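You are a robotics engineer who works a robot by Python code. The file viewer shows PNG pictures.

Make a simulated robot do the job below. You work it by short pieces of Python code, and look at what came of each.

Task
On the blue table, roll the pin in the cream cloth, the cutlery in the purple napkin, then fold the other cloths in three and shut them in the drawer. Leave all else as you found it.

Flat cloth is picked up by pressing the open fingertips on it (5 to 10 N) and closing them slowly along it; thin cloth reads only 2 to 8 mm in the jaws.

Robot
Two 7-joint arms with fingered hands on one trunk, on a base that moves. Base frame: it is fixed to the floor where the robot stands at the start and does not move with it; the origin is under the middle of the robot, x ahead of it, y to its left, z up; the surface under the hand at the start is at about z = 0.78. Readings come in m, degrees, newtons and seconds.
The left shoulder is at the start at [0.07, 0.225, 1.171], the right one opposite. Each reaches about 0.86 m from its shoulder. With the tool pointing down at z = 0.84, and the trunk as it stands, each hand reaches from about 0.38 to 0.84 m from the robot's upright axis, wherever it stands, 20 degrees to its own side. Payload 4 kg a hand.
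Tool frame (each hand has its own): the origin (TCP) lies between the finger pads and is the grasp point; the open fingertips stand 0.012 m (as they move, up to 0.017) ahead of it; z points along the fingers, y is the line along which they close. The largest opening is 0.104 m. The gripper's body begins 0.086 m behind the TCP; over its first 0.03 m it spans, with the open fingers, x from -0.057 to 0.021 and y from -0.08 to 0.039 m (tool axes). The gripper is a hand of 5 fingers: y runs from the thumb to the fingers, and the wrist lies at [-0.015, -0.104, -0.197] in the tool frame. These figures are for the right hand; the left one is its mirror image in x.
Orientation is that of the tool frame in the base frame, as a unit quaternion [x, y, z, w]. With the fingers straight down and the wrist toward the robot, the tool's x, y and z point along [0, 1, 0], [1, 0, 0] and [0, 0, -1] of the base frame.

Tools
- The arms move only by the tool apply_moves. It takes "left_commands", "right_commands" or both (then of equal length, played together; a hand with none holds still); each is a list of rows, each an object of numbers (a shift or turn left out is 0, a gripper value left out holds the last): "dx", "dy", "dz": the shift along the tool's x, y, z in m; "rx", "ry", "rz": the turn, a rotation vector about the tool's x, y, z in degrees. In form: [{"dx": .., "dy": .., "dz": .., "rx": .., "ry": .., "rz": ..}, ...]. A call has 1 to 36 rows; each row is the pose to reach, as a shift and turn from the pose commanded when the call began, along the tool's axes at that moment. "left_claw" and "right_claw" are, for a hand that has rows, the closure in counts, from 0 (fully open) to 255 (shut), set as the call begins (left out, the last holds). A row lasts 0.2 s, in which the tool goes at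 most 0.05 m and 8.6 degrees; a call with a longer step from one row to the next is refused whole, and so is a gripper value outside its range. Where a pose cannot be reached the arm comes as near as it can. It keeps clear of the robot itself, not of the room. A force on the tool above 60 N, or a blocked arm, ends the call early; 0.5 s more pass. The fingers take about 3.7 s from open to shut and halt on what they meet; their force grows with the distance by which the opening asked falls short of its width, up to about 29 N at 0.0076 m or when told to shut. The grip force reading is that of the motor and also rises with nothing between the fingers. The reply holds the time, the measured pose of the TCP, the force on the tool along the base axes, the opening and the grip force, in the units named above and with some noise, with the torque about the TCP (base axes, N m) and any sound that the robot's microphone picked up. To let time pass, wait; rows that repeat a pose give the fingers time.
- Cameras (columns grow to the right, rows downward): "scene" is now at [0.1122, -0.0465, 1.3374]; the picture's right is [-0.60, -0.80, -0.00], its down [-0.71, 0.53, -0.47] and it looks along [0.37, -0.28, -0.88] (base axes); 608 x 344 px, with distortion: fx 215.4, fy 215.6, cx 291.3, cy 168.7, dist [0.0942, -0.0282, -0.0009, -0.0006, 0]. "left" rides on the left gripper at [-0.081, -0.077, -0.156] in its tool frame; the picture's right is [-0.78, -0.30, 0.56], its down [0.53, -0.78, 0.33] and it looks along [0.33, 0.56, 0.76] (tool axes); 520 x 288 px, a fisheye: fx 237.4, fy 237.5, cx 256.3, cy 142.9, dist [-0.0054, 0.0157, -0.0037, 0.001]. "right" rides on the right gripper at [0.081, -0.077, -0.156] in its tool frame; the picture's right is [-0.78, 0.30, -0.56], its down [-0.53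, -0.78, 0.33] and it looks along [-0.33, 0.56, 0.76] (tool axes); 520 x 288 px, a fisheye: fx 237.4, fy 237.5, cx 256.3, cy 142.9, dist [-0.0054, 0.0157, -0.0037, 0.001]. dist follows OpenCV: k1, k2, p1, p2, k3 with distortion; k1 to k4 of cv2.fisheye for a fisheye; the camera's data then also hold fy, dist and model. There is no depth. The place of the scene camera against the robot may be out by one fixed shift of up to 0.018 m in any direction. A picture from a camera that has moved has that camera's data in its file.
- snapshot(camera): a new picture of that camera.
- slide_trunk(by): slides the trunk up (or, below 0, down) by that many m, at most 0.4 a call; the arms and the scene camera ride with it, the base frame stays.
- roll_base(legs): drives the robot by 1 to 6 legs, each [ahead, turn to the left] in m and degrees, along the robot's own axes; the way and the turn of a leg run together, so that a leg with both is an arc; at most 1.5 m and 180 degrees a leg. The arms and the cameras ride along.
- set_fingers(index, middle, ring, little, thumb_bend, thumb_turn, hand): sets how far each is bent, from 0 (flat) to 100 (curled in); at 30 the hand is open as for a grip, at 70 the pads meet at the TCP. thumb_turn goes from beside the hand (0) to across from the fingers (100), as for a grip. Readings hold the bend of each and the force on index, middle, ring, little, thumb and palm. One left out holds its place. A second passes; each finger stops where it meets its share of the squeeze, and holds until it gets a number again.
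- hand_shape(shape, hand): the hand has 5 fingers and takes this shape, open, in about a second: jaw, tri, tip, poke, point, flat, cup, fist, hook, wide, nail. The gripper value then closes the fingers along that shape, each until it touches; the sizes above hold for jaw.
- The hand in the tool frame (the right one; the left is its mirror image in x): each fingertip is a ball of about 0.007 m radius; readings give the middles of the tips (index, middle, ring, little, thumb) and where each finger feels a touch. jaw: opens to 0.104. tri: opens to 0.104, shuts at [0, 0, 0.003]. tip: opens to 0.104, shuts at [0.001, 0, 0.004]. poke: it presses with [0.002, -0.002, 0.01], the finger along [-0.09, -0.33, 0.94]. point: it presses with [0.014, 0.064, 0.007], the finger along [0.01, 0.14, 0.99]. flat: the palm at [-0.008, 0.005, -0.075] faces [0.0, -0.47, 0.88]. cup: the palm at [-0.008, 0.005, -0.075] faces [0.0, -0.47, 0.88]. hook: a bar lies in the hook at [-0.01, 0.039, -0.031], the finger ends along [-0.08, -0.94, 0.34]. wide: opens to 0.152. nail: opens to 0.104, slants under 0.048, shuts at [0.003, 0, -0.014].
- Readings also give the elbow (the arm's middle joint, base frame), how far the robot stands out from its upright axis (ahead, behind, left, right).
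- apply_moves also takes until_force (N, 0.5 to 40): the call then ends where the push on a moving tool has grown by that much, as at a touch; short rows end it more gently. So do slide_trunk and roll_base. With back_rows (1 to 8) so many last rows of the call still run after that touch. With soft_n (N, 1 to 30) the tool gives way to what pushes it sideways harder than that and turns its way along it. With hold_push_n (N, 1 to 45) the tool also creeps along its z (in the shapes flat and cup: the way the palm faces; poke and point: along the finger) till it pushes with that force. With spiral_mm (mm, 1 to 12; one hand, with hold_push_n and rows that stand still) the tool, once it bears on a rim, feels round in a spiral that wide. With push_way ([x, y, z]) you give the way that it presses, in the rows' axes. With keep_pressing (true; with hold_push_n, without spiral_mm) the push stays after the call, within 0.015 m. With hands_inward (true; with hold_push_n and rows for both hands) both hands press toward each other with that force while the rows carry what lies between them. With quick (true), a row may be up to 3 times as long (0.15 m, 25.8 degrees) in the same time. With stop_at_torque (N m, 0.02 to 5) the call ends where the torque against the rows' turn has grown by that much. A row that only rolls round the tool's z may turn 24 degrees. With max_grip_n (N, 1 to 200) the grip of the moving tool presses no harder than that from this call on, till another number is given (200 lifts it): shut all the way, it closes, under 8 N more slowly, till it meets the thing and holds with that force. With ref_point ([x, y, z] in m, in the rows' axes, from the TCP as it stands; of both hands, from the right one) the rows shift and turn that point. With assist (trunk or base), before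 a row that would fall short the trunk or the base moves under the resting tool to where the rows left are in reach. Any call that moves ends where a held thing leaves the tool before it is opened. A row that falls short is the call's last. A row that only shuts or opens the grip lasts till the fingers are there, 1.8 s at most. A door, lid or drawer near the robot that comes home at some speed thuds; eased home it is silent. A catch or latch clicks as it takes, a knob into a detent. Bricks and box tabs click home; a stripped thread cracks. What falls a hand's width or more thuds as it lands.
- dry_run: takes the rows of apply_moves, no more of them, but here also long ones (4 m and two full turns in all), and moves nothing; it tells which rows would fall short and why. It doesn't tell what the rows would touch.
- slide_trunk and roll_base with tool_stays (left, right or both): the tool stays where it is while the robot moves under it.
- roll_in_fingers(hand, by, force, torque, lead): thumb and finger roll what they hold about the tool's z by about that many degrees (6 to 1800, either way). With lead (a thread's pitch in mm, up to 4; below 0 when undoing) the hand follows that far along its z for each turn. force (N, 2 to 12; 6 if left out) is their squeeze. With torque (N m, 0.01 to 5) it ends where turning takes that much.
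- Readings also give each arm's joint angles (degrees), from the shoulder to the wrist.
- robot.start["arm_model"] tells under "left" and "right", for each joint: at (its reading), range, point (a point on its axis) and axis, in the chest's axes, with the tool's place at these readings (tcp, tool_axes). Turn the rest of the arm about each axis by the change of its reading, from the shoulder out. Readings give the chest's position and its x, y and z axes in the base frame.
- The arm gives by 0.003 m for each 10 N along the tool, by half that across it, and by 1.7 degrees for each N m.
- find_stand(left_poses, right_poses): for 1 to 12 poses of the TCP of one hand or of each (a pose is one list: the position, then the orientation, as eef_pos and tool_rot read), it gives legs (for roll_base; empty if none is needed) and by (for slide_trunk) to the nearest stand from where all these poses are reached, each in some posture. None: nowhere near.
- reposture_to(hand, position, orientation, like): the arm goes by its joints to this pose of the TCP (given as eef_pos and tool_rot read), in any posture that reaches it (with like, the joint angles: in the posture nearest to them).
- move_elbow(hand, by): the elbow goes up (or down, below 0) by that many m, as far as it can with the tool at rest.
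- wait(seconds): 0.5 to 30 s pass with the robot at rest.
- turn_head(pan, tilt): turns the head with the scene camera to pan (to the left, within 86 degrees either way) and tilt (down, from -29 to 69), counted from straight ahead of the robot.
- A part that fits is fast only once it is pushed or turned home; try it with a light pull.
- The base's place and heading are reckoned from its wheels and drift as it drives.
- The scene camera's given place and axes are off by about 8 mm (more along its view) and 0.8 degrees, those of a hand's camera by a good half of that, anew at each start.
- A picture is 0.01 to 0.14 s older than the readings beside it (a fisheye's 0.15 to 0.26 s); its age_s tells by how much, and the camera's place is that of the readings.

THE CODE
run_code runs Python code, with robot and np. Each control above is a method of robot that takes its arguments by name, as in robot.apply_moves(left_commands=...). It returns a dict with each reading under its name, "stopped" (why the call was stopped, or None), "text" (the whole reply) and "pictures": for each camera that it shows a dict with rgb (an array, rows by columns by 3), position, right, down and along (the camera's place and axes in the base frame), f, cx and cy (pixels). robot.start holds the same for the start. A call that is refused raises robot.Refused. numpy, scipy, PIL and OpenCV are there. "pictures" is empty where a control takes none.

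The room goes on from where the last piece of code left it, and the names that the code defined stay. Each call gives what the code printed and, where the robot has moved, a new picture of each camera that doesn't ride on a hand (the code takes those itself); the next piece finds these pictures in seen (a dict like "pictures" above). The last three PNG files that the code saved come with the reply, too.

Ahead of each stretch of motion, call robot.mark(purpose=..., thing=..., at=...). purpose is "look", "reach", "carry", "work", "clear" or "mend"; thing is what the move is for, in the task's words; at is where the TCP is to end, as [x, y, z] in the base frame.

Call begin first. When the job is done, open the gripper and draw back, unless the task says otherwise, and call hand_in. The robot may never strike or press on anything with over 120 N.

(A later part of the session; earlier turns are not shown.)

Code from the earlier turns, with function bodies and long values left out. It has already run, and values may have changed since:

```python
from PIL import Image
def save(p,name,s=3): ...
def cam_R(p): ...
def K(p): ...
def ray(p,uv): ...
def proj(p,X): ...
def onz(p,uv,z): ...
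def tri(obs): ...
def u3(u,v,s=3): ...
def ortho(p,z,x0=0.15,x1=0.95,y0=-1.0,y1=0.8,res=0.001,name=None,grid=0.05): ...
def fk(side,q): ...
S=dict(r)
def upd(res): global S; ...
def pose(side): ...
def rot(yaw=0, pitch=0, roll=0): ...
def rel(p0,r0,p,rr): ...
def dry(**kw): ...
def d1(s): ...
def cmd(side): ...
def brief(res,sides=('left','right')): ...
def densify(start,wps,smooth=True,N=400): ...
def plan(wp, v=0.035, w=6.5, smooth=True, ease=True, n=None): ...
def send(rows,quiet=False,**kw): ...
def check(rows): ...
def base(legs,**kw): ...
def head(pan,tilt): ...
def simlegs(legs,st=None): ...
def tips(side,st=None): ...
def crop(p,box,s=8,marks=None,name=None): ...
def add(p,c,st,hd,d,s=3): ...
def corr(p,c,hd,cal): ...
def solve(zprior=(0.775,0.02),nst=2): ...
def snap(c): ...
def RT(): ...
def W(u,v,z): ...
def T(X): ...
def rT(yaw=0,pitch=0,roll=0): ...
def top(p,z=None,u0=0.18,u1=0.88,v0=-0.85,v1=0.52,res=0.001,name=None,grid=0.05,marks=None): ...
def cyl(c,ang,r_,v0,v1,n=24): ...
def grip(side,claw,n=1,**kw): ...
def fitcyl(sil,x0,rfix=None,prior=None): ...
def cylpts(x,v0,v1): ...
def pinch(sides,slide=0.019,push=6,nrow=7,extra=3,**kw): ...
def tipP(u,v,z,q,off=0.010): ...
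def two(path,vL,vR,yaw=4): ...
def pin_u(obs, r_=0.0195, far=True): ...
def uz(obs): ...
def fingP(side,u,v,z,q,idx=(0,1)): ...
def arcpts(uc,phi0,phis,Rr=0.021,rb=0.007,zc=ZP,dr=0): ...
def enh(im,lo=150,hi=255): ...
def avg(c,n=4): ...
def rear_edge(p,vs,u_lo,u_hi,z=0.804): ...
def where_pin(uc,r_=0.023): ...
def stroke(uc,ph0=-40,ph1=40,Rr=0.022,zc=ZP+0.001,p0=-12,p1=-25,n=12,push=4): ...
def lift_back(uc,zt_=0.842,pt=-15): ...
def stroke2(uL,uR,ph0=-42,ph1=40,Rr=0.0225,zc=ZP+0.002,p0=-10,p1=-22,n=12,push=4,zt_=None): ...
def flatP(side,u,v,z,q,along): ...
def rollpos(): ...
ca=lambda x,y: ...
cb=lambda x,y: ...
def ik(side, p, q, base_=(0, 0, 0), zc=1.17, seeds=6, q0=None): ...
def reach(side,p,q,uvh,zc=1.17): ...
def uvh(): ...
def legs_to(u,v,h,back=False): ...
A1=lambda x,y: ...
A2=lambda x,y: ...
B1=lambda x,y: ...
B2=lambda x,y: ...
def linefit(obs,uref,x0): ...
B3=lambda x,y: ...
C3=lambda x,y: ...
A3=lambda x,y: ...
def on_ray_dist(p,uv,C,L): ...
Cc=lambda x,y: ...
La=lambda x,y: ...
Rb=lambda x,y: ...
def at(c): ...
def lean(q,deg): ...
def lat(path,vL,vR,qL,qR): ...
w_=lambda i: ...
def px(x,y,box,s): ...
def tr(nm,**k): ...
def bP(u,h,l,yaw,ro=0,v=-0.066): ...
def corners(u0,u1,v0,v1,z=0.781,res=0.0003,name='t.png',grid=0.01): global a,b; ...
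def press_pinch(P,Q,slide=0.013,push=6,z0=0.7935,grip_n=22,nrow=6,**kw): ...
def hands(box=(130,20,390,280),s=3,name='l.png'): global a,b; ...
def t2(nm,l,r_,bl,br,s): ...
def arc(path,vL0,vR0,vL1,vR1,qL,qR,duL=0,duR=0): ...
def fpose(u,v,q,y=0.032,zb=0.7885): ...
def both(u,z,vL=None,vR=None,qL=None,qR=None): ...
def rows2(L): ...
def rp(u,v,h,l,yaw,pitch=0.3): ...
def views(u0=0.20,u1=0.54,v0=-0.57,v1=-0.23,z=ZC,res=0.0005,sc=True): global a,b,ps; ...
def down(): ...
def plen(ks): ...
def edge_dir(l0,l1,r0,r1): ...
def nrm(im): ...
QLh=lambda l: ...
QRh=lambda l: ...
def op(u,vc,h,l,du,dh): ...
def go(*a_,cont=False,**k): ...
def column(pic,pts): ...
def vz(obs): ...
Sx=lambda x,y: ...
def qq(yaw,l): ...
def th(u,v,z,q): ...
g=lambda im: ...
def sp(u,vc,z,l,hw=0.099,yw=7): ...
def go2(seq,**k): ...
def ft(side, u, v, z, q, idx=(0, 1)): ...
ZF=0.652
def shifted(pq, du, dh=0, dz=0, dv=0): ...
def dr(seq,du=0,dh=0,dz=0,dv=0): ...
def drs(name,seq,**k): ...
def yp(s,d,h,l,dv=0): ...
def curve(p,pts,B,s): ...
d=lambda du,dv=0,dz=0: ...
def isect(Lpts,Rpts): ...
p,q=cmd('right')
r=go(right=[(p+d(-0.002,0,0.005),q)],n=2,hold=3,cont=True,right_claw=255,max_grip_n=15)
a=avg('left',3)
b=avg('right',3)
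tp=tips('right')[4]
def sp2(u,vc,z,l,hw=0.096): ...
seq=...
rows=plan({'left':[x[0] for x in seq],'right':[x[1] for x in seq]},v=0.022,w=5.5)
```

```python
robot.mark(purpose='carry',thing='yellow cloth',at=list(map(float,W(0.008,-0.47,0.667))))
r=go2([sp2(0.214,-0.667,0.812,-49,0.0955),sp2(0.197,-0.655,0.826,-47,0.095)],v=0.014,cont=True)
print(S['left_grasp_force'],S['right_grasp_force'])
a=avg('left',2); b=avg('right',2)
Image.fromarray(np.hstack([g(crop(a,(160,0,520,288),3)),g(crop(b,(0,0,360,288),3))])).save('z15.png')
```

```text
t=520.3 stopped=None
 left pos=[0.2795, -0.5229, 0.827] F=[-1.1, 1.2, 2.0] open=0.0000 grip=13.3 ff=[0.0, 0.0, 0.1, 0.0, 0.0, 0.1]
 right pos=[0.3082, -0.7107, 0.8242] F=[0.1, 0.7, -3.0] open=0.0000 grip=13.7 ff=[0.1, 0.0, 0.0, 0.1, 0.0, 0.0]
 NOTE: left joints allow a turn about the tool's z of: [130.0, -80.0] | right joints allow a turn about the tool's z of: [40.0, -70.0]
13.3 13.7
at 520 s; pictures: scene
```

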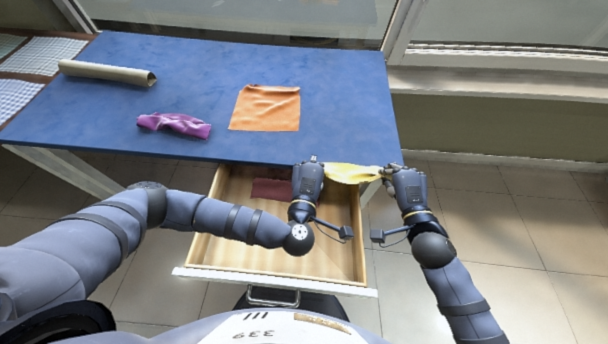

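View /workdir/runs/start0/z15.png

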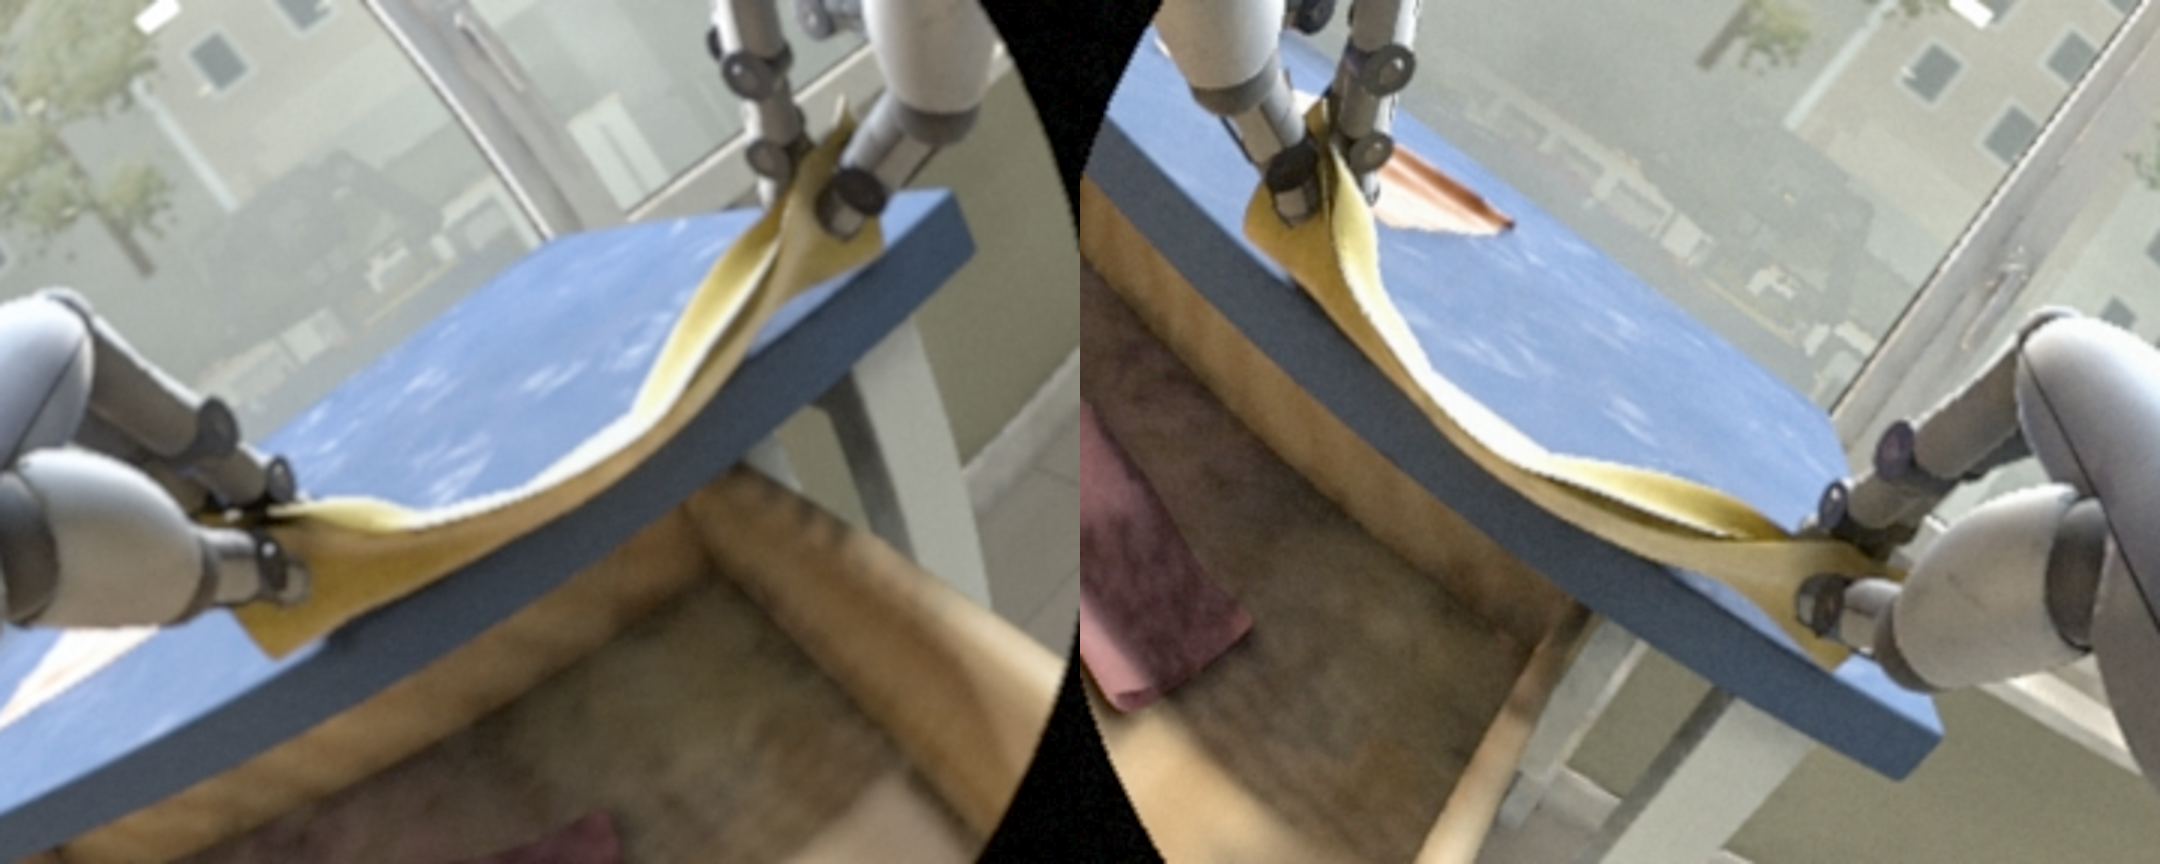

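```python
hw=0.0965
seq=[sp2(0.155,-0.595,0.820,-40,hw),sp2(0.10,-0.52,0.792,-20,hw),sp2(0.025,-0.472,0.760,8,hw),sp2(-0.010,-0.47,0.740,27,hw)]
r=go2(seq,v=0.022,w=5.5,cont=True)
print(S['left_grasp_force'],S['right_grasp_force'],T(pose('left')[0]),T(pose('right')[0]))
a=avg('left',2); b=avg('right',2)
Image.fromarray(np.hstack([g(crop(a,(160,0,520,288),3)),g(crop(b,(0,0,360,288),3))])).save('z16.png')
```

```text
t=524.6 stopped=None
 left pos=[0.0467, -0.3696, 0.7423] F=[-0.4, 0.5, -1.1] open=0.0000 grip=14.2 ff=[0.0, 0.1, 0.0, 0.0, 0.0, 0.1]
 right pos=[0.0754, -0.5593, 0.7402] F=[0.7, -2.1, 1.1] open=0.0000 grip=15.4 ff=[0.0, 0.0, 0.0, 0.0, 0.1, 0.0]
 NOTE: left joints allow a turn about the tool's z of: [50.0, -90.0] | right joints allow a turn about the tool's z of: [20.0, -250.0]
14.2 15.4 [-0.0097 -0.3724  0.7423] [-0.0101 -0.5643  0.7402]
at 525 s; pictures: scene
```

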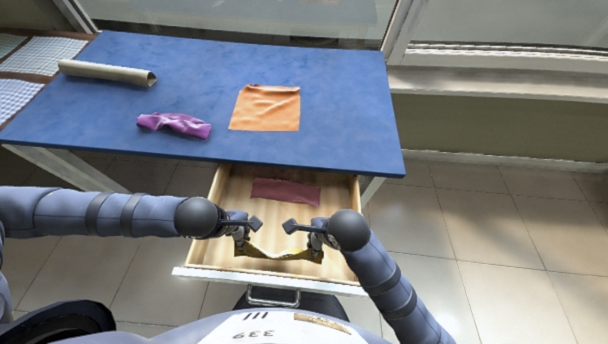

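View /workdir/runs/start0/z16.png

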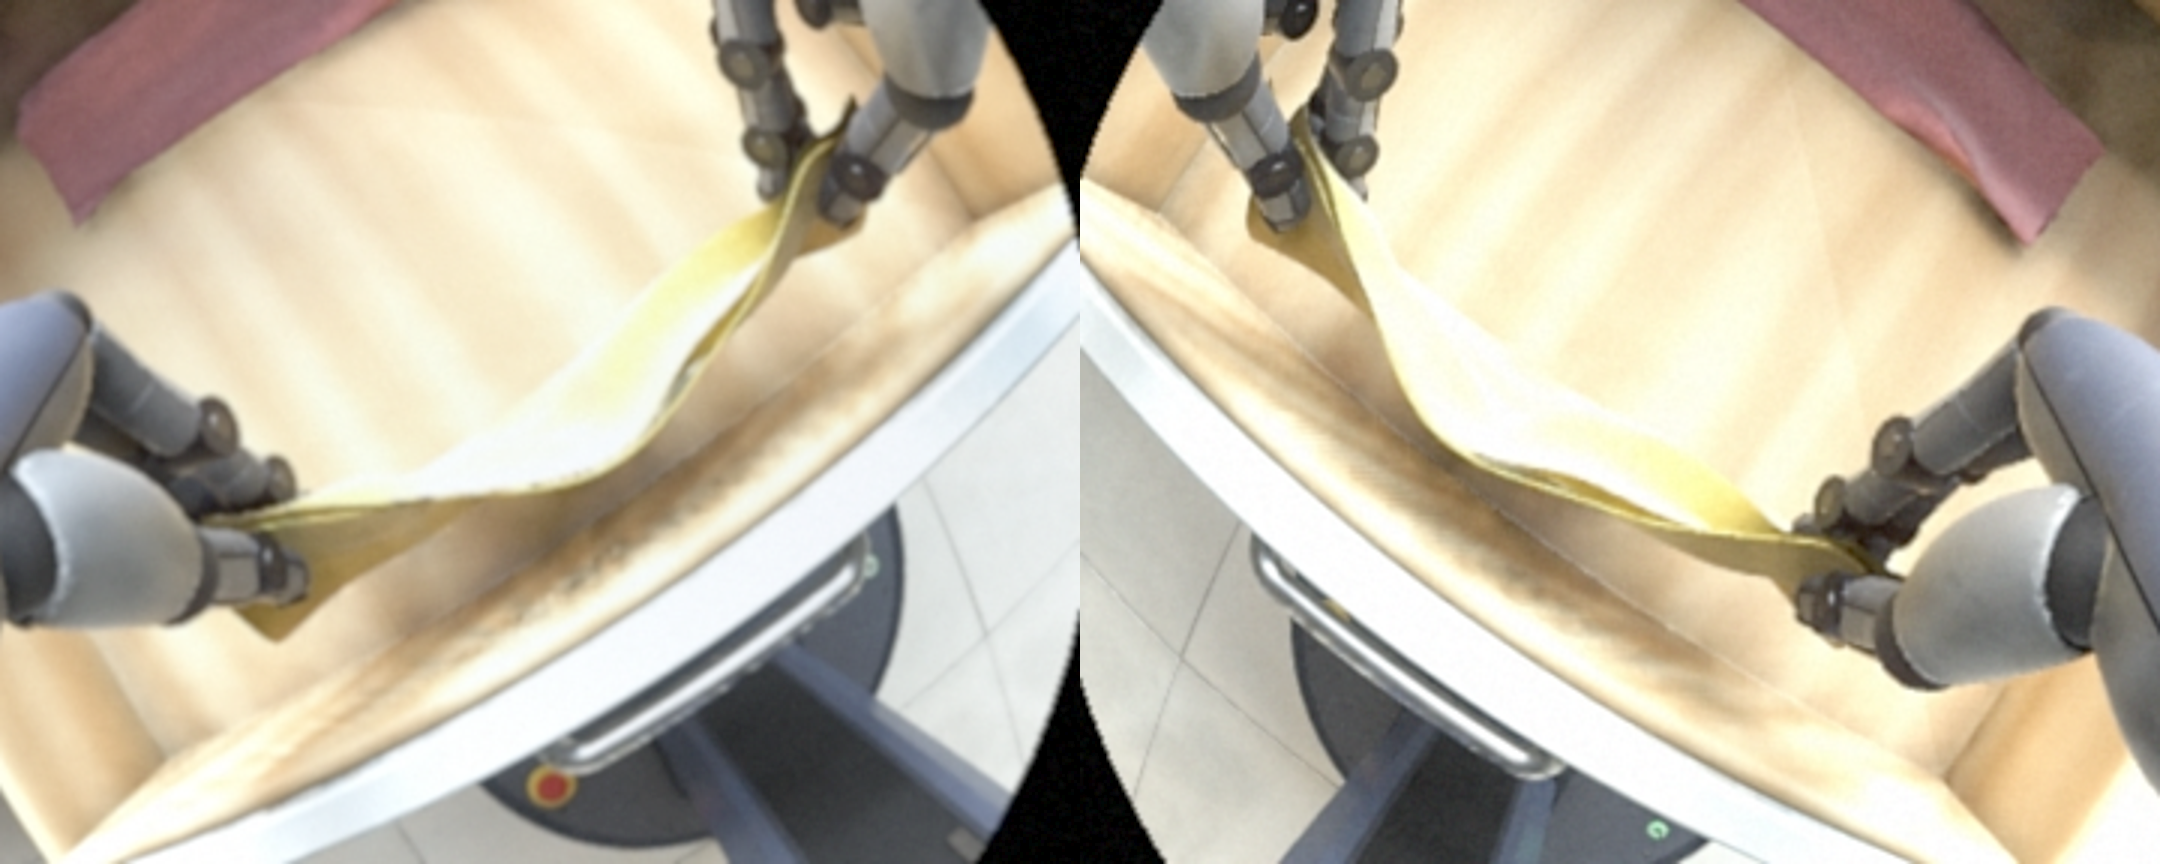

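```python
pl,pr=a,b; BL=(160,0,520,288);SL=3;BR=(0,0,360,288);SR=3
tr('low corner L',l=(278,642),r=(1250-1080,236))
tr('floor corner FL',l=(165,760),r=(1160-1080,213))
tr('floor corner FR',l=(975,215),r=(1945-1080,778))
tr('crease mid',l=(610,472),r=(1470-1080,460))
ps=avg('scene',4)
top(ps,z=0.68,u0=-0.12,u1=0.26,v0=-0.72,v1=-0.22,res=0.0005,grid=0.02,name='s.png')
kw=dict(z=ZF,u0=-0.10,u1=0.20,v0=-0.72,v1=-0.22,res=0.0005,grid=0.02)
Image.fromarray(np.hstack([top(a,**kw),top(b,**kw)])).save('t.png')
```

```text
low corner L [-0.035  -0.3515  0.7166] [0.0001 0.0001]
floor corner FL [-0.0645 -0.2392  0.641 ] [0.0005 0.0005]
floor corner FR [-0.0676 -0.6811  0.6631] [0.001 0.001]
crease mid [-0.0445 -0.4623  0.7278] [0.0003 0.0003]
at 525 s; pictures: s.png, t.png
```

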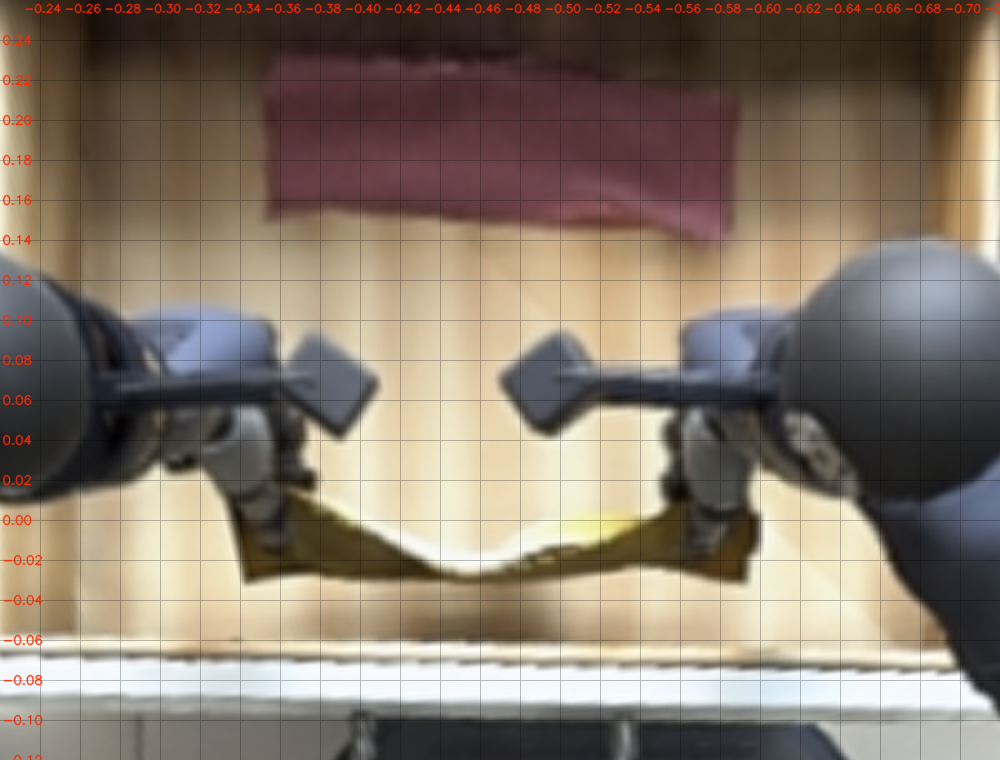

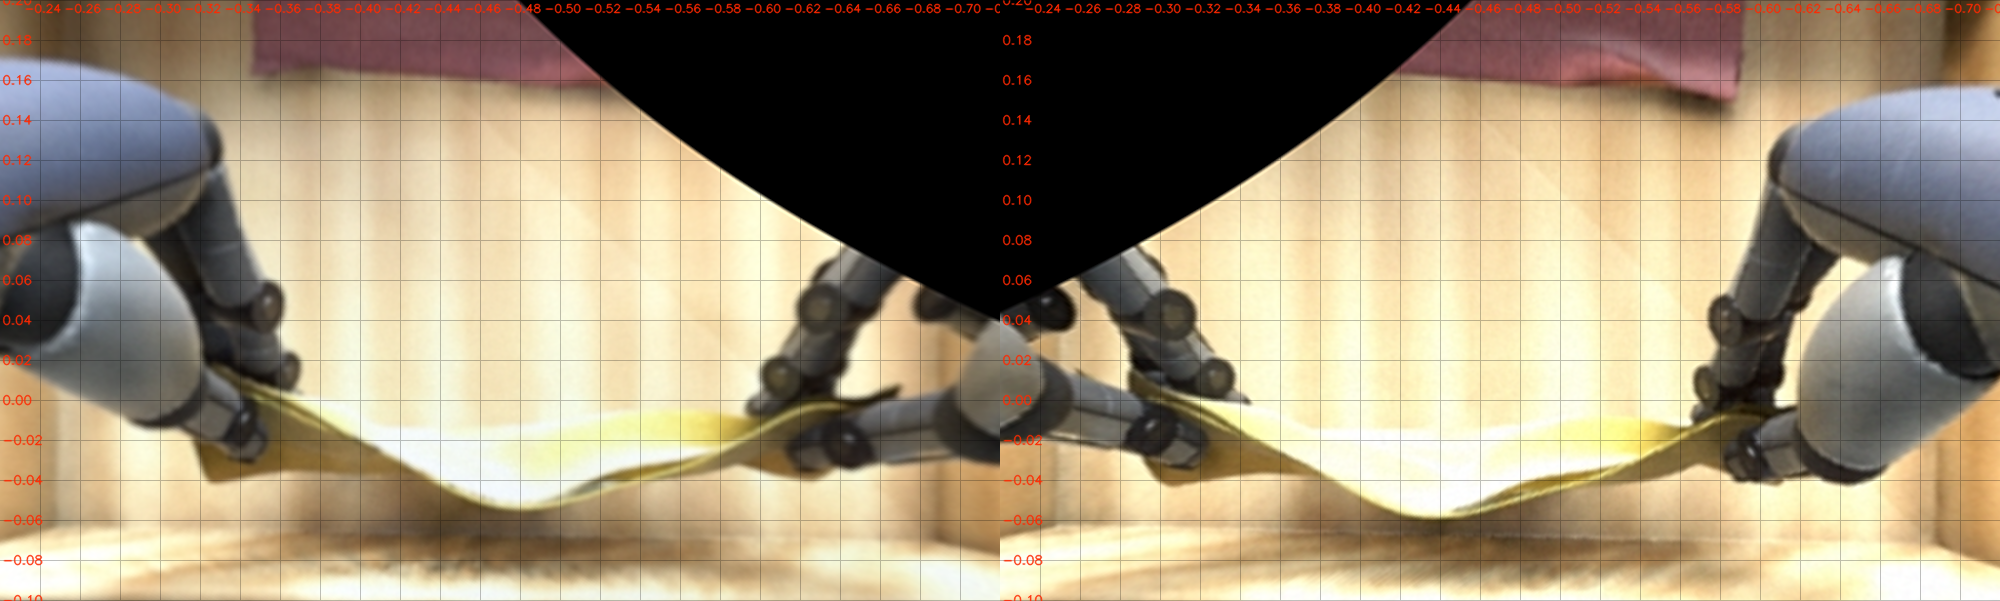

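```python
r=go2([sp2(-0.010,-0.47,0.728,36,0.099)],n=5,cont=True)
print(S['left_grasp_force'],S['right_grasp_force'],T(pose('left')[0]),T(pose('right')[0]),np.round(T(tips('left'))[[0,1,4]],4),np.round(T(tips('right'))[[0,1,4]],4))
a=avg('left',2); b=avg('right',2)
Image.fromarray(np.hstack([crop(a,(160,0,520,288),3),crop(b,(0,0,360,288),3)])).save('z17.png')
```

```text
t=526.1 stopped=None
 left pos=[0.0461, -0.3669, 0.7299] F=[0.3, 0.4, -1.0] open=0.0000 grip=14.0 ff=[0.0, 0.0, 0.0, 0.0, 0.0, 0.0]
 right pos=[0.0757, -0.5621, 0.7279] F=[0.2, -2.0, 2.8] open=0.0000 grip=15.3 ff=[0.0, 0.0, 0.0, 0.1, 0.0, 0.1]
 NOTE: left joints allow a turn about the tool's z of: [230.0, -100.0] | right joints allow a turn about the tool's z of: [20.0, -230.0]
14.0 15.3 [-0.0099 -0.3697  0.7299] [-0.0102 -0.5671  0.7279] [[-0.0066 -0.3808  0.7233]
 [-0.0075 -0.3595  0.7197]
 [-0.0187 -0.3689  0.7305]] [[-0.0101 -0.5563  0.7241]
 [-0.0116 -0.5736  0.7216]
 [-0.0211 -0.567   0.732 ]]
at 526 s; pictures: scene
```

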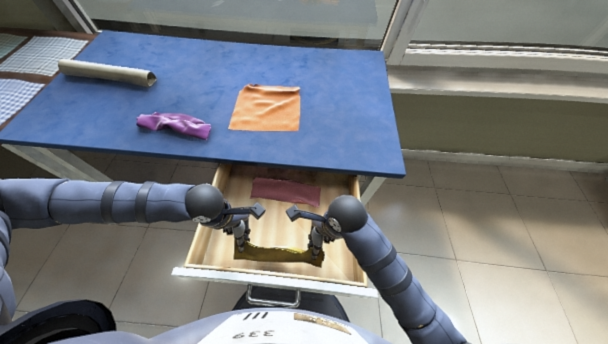

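View /workdir/runs/start0/z17.png

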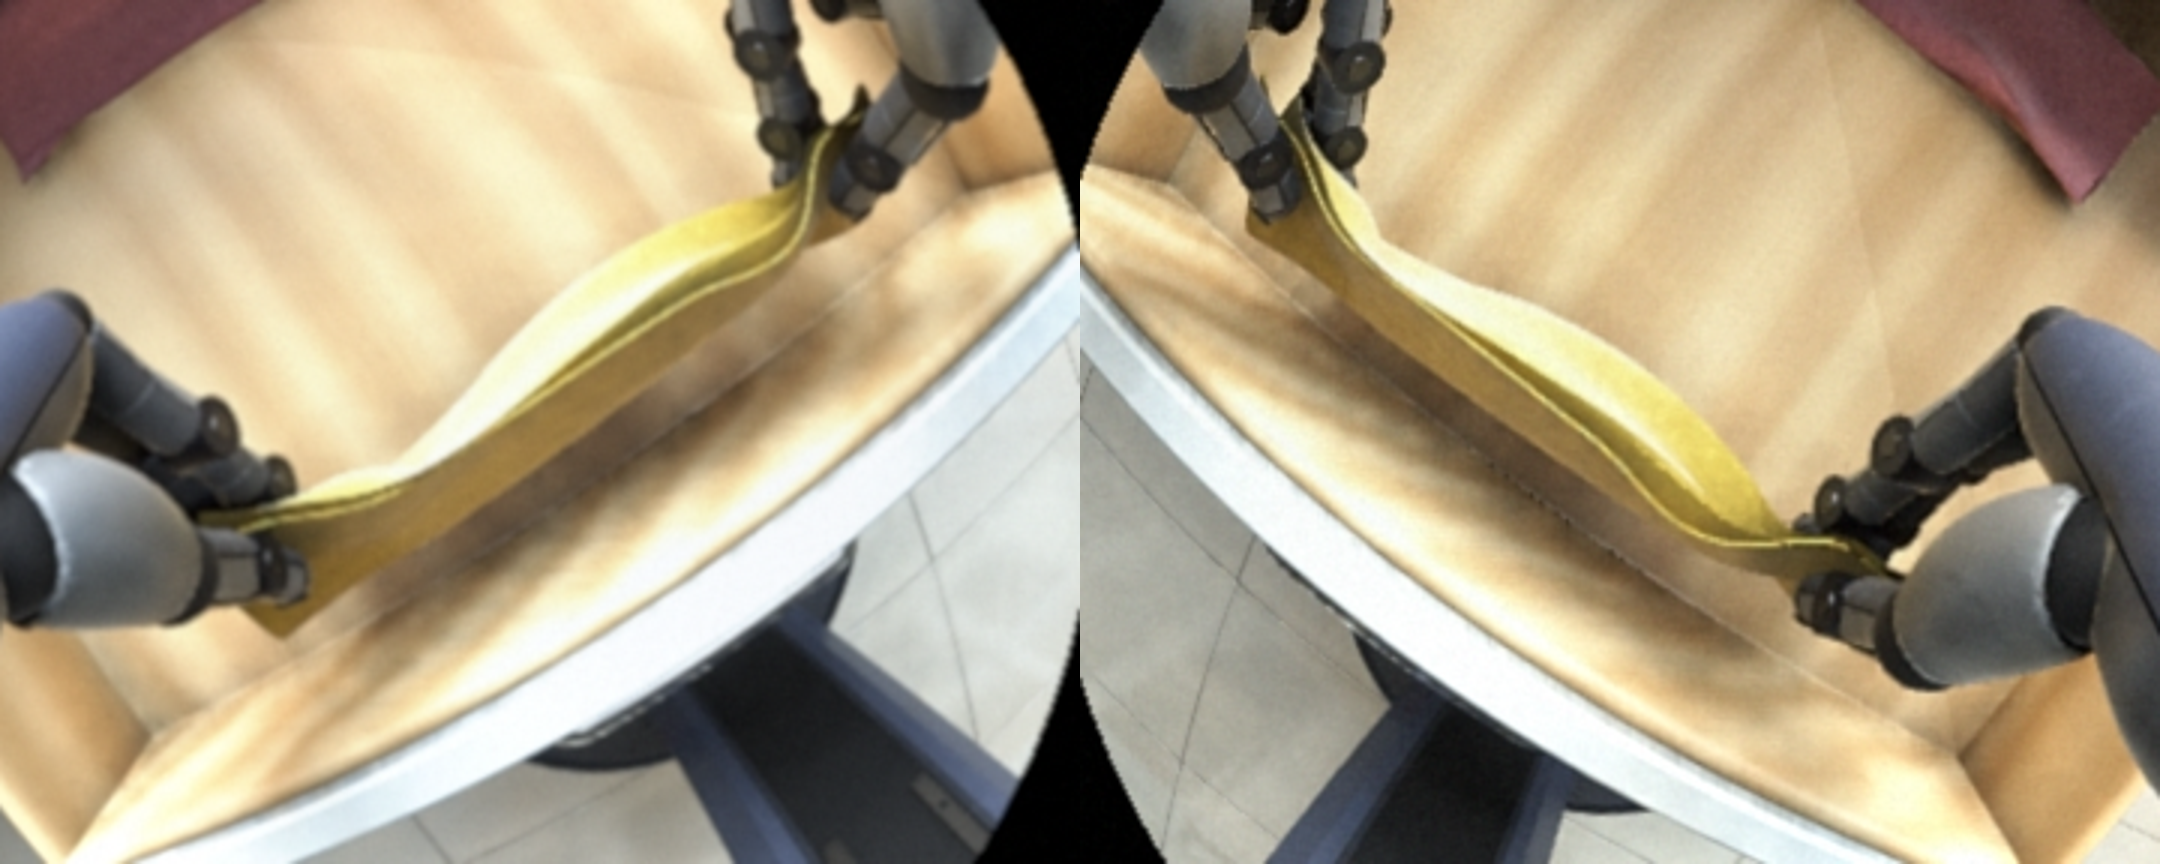

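```python
hw=0.099
r=go2([sp2(-0.024,-0.47,0.708,36,hw),sp2(-0.012,-0.47,0.692,36,hw),sp2(0.003,-0.47,0.678,36,hw),sp2(0.012,-0.47,0.669,36,hw)],v=0.010,cont=True)
print(S['left_grasp_force'],S['right_grasp_force'],np.round(T(tips('left'))[[0,1,4]],4),np.round(T(tips('right'))[[0,1,4]],4))
views(-0.10,0.14,-0.66,-0.28,z=ZF+0.005)
```

```text
t=528.8 stopped=None
 left pos=[0.0681, -0.3636, 0.671] F=[-1.3, 0.6, -1.3] open=0.0000 grip=13.8 ff=[0.1, 0.1, 0.1, 0.1, 0.1, 0.0]
 right pos=[0.0974, -0.5585, 0.6695] F=[0.4, -2.7, 2.0] open=0.0000 grip=14.7 ff=[0.1, 0.1, 0.0, 0.0, 0.1, 0.0]
 NOTE: left joints allow a turn about the tool's z of: [210.0, -120.0] | right joints allow a turn about the tool's z of: [40.0, -220.0]
13.8 14.7 [[ 0.0156 -0.3809  0.6644]
 [ 0.0147 -0.3595  0.6608]
 [ 0.0036 -0.3689  0.6716]] [[ 0.0119 -0.556   0.6657]
 [ 0.0104 -0.5734  0.6632]
 [ 0.0009 -0.5667  0.6736]]
at 529 s; pictures: scene, t.png, s.png, l.png
```

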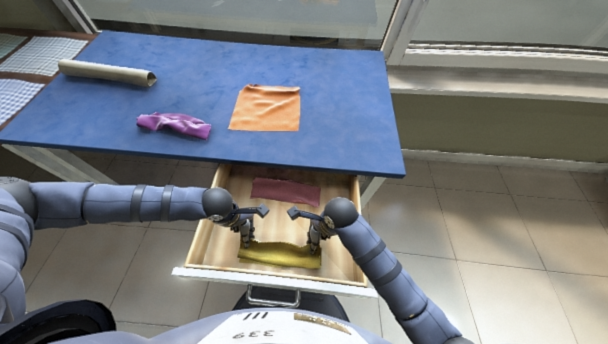

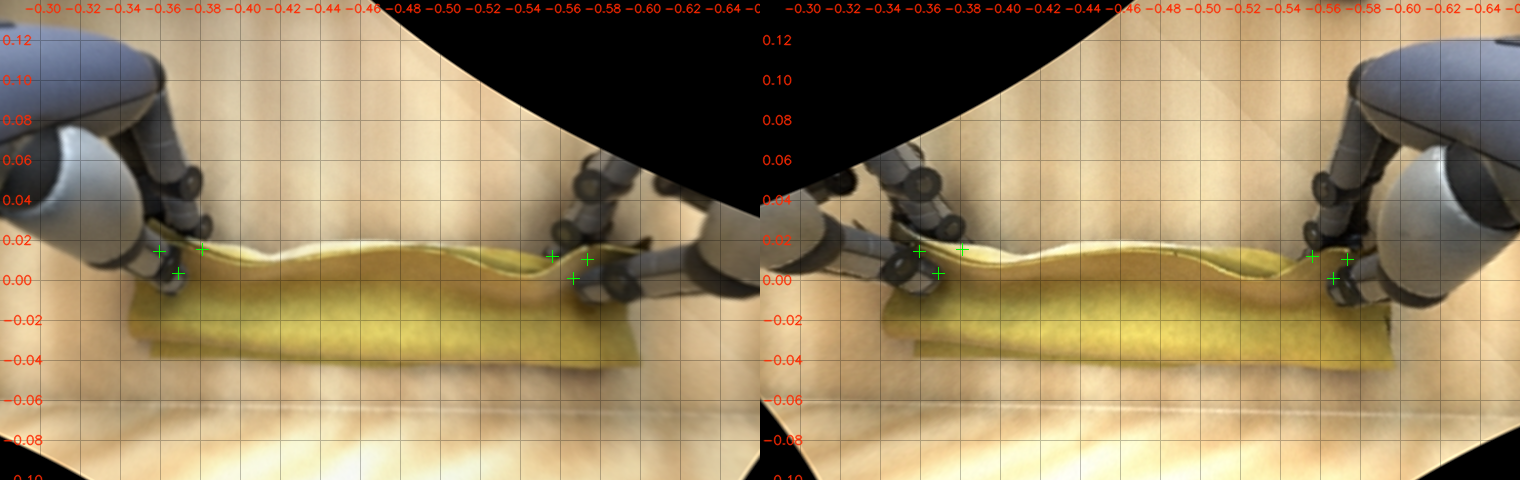

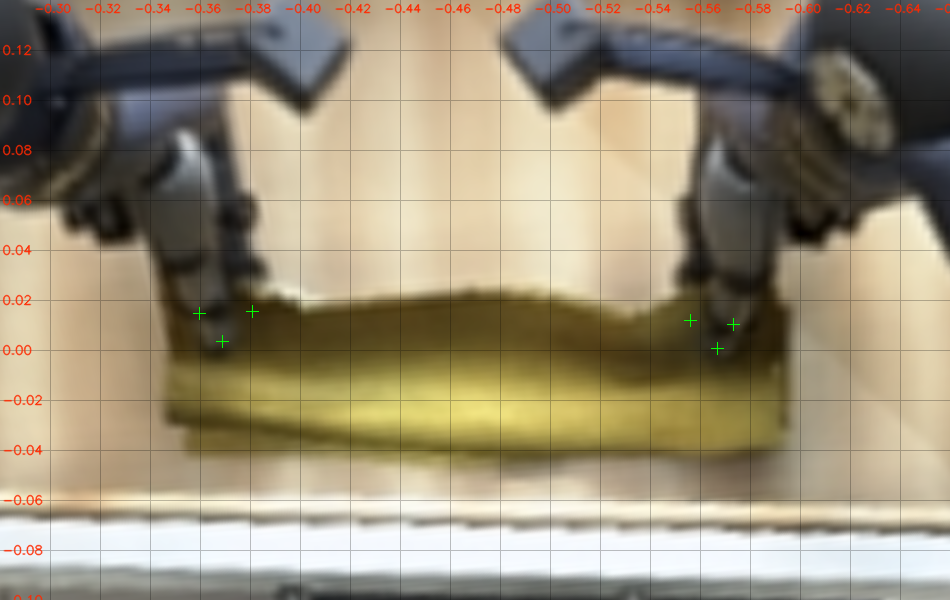

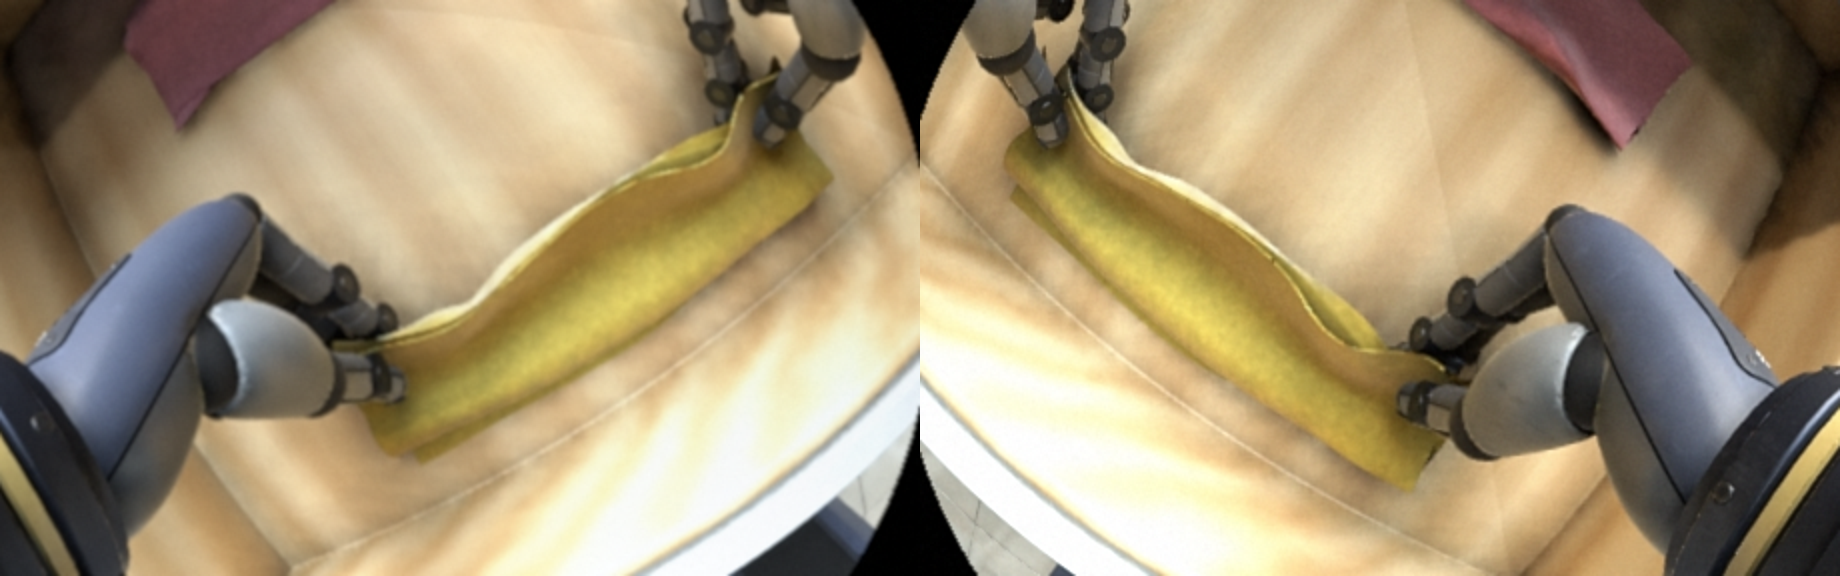

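```python
robot.mark(purpose='clear',thing='yellow cloth',at=list(map(float,W(0.05,-0.47,0.675))))
r=go2([sp2(0.017,-0.47,0.680,34,hw)],n=5,left_claw=182,right_claw=182,cont=True,ease=False,quiet=True)
r=go2([sp2(0.032,-0.47,0.679,21,hw),sp2(0.046,-0.47,0.6735,6,hw)],v=0.008,w=4,cont=True)
print(np.round(T(tips('left'))[[0,1,4]],4),np.round(T(tips('right'))[[0,1,4]],4))
views(-0.10,0.14,-0.66,-0.28,z=ZF+0.005)
```

```text
t=532.4 stopped=None
 left pos=[0.1019, -0.3583, 0.6759] F=[-1.1, 0.1, 1.0] open=0.0301 grip=0.1 ff=[0.0, 0.1, 0.1, 0.0, 0.0, 0.0]
 right pos=[0.1309, -0.5532, 0.6735] F=[-0.5, -1.5, 1.2] open=0.0308 grip=0.1 ff=[0.0, 0.1, 0.0, 0.0, 0.1, 0.0]
 NOTE: left joints allow a turn about the tool's z of: [80.0, -100.0] | right joints allow a turn about the tool's z of: [50.0, -280.0]
[[ 0.0679 -0.3801  0.6701]
 [ 0.068  -0.3635  0.6684]
 [ 0.0233 -0.3675  0.6748]] [[ 0.0663 -0.5559  0.668 ]
 [ 0.0681 -0.5728  0.6661]
 [ 0.0224 -0.568   0.6729]]
at 532 s; pictures: scene, t.png, s.png, l.png
```

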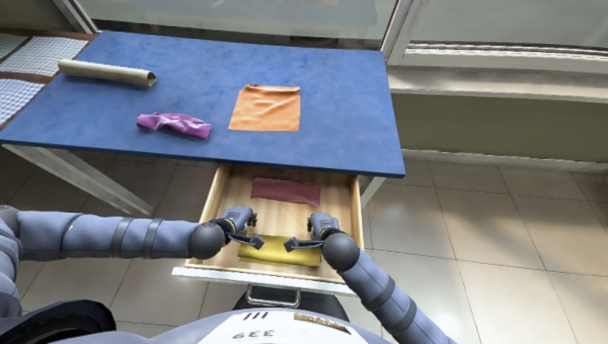

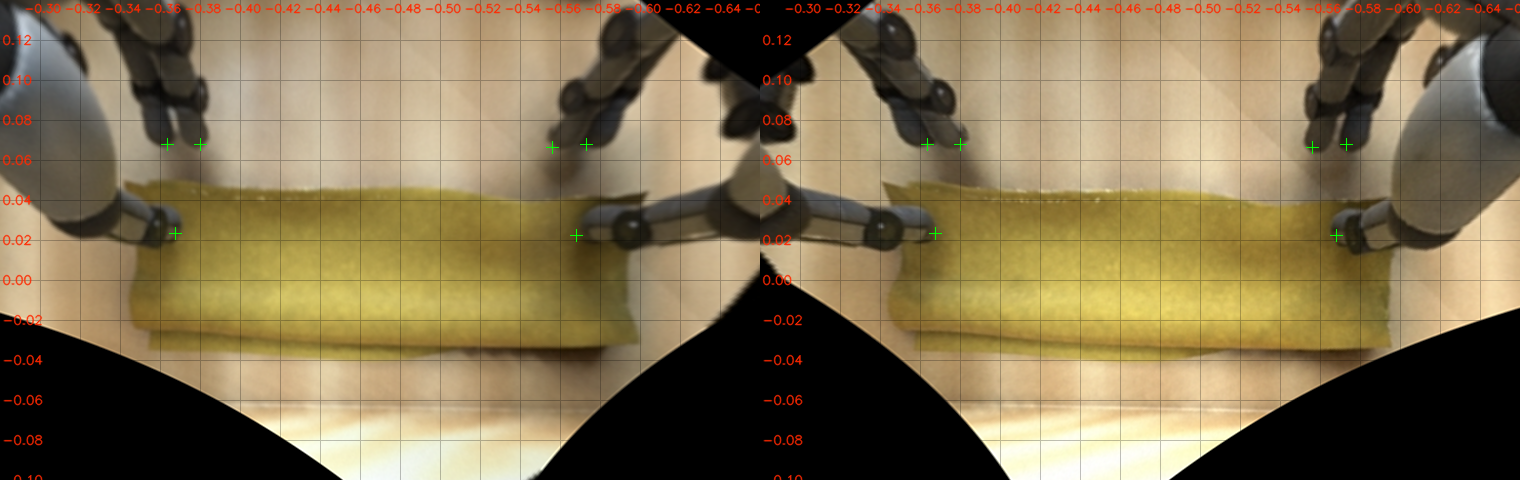

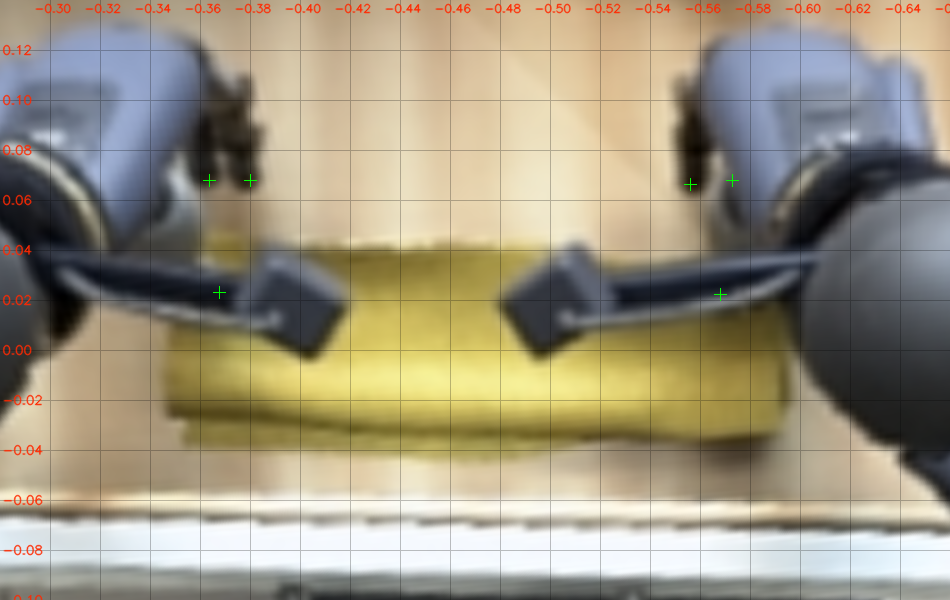

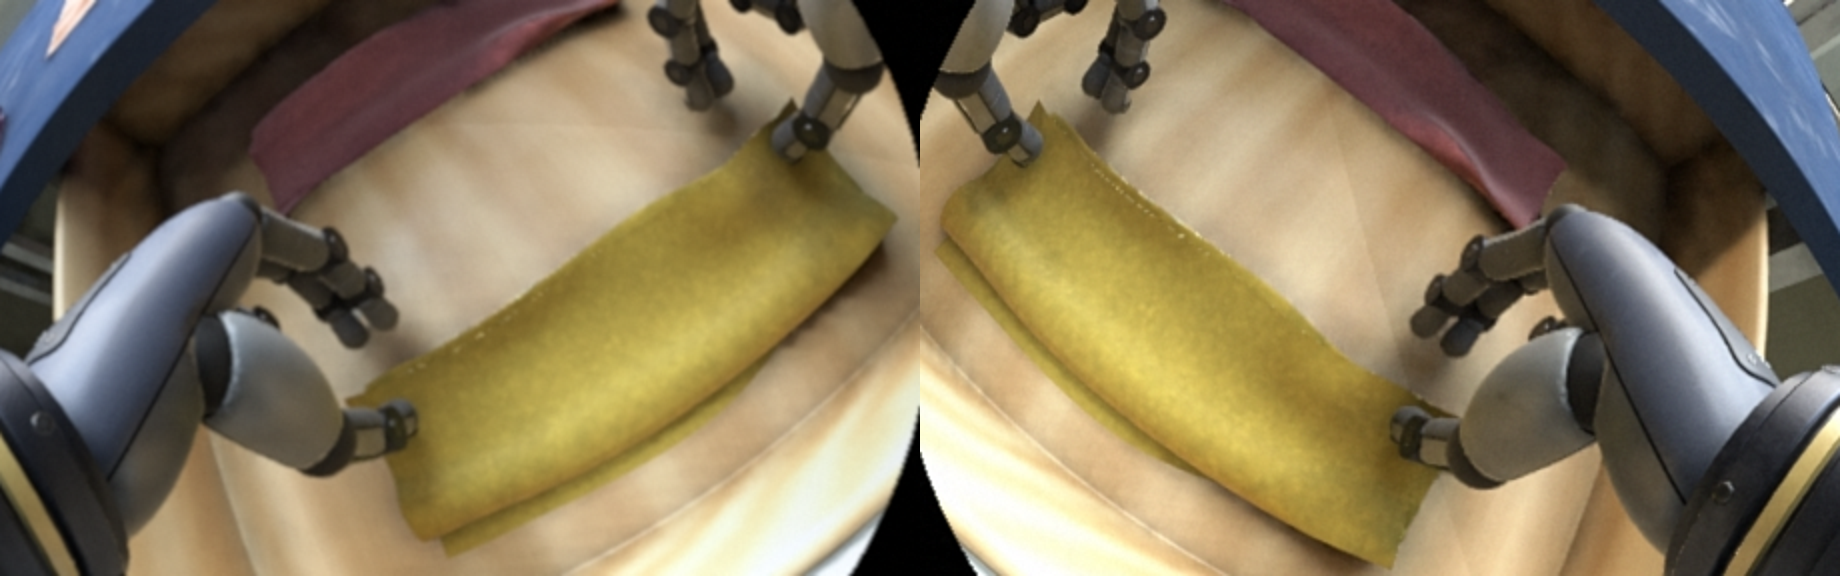

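```python
qOL=rT(-1,0.3); qOR=rT(6,0.3)
robot.mark(purpose='reach',thing='orange cloth',at=list(map(float,W(0.52,-0.476,0.80))))
a1=sp2(0.062,-0.47,0.725,4,hw); a2=sp2(0.135,-0.455,0.805,0,hw)
r=go(left=[a1[0],a2[0],(W(0.25,-0.32,0.855),qOL),(W(0.425,-0.279,0.862),qOL)],
     right=[a1[1],a2[1],(W(0.25,-0.522,0.855),qOR),(W(0.435,-0.481,0.862),qOR)],v=0.04,left_claw=122,right_claw=122,cont=True)
base([[0.076,0]]); print(uvh())
for s in ['left','right']: print(s,np.round(T(pose(s)[0]),4),S[s+'_opening'])
views(0.32,0.66,-0.56,-0.20,res=0.0004)
```

```text
t=535.7 stopped=None
 left pos=[0.4627, -0.2114, 0.8638] F=[-1.4, 0.7, -1.3] open=0.0524 grip=0.0 ff=[0.0, 0.0, 0.0, 0.0, 0.0, 0.0]
 right pos=[0.5041, -0.4106, 0.8602] F=[0.0, -1.4, -0.2] open=0.0520 grip=0.0 ff=[0.0, 0.0, 0.1, 0.0, 0.0, 0.1]
 NOTE: left joints allow a turn about the tool's z of: [70.0, -90.0] | right joints allow a turn about the tool's z of: [40.0, -60.0]
t=537.3 stopped=None
 left pos=[0.5374, -0.2, 0.8633] F=[-1.4, 0.5, 1.1] open=0.0524 grip=0.0 ff=[0.1, 0.0, 0.0, 0.0, 0.0, 0.1]
 right pos=[0.5786, -0.3986, 0.8595] F=[0.4, -0.8, -0.6] open=0.0520 grip=0.1 ff=[0.0, 0.1, 0.0, 0.1, 0.0, 0.0]
[-0.1185, -0.5377, 8.5]
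[-0.1985 -0.5136 -0.2   ]
left [ 0.501  -0.279   0.8633] 0.0524
right [ 0.5116 -0.4815  0.8595] 0.052
at 537 s; pictures: scene, t.png, s.png, l.png
```

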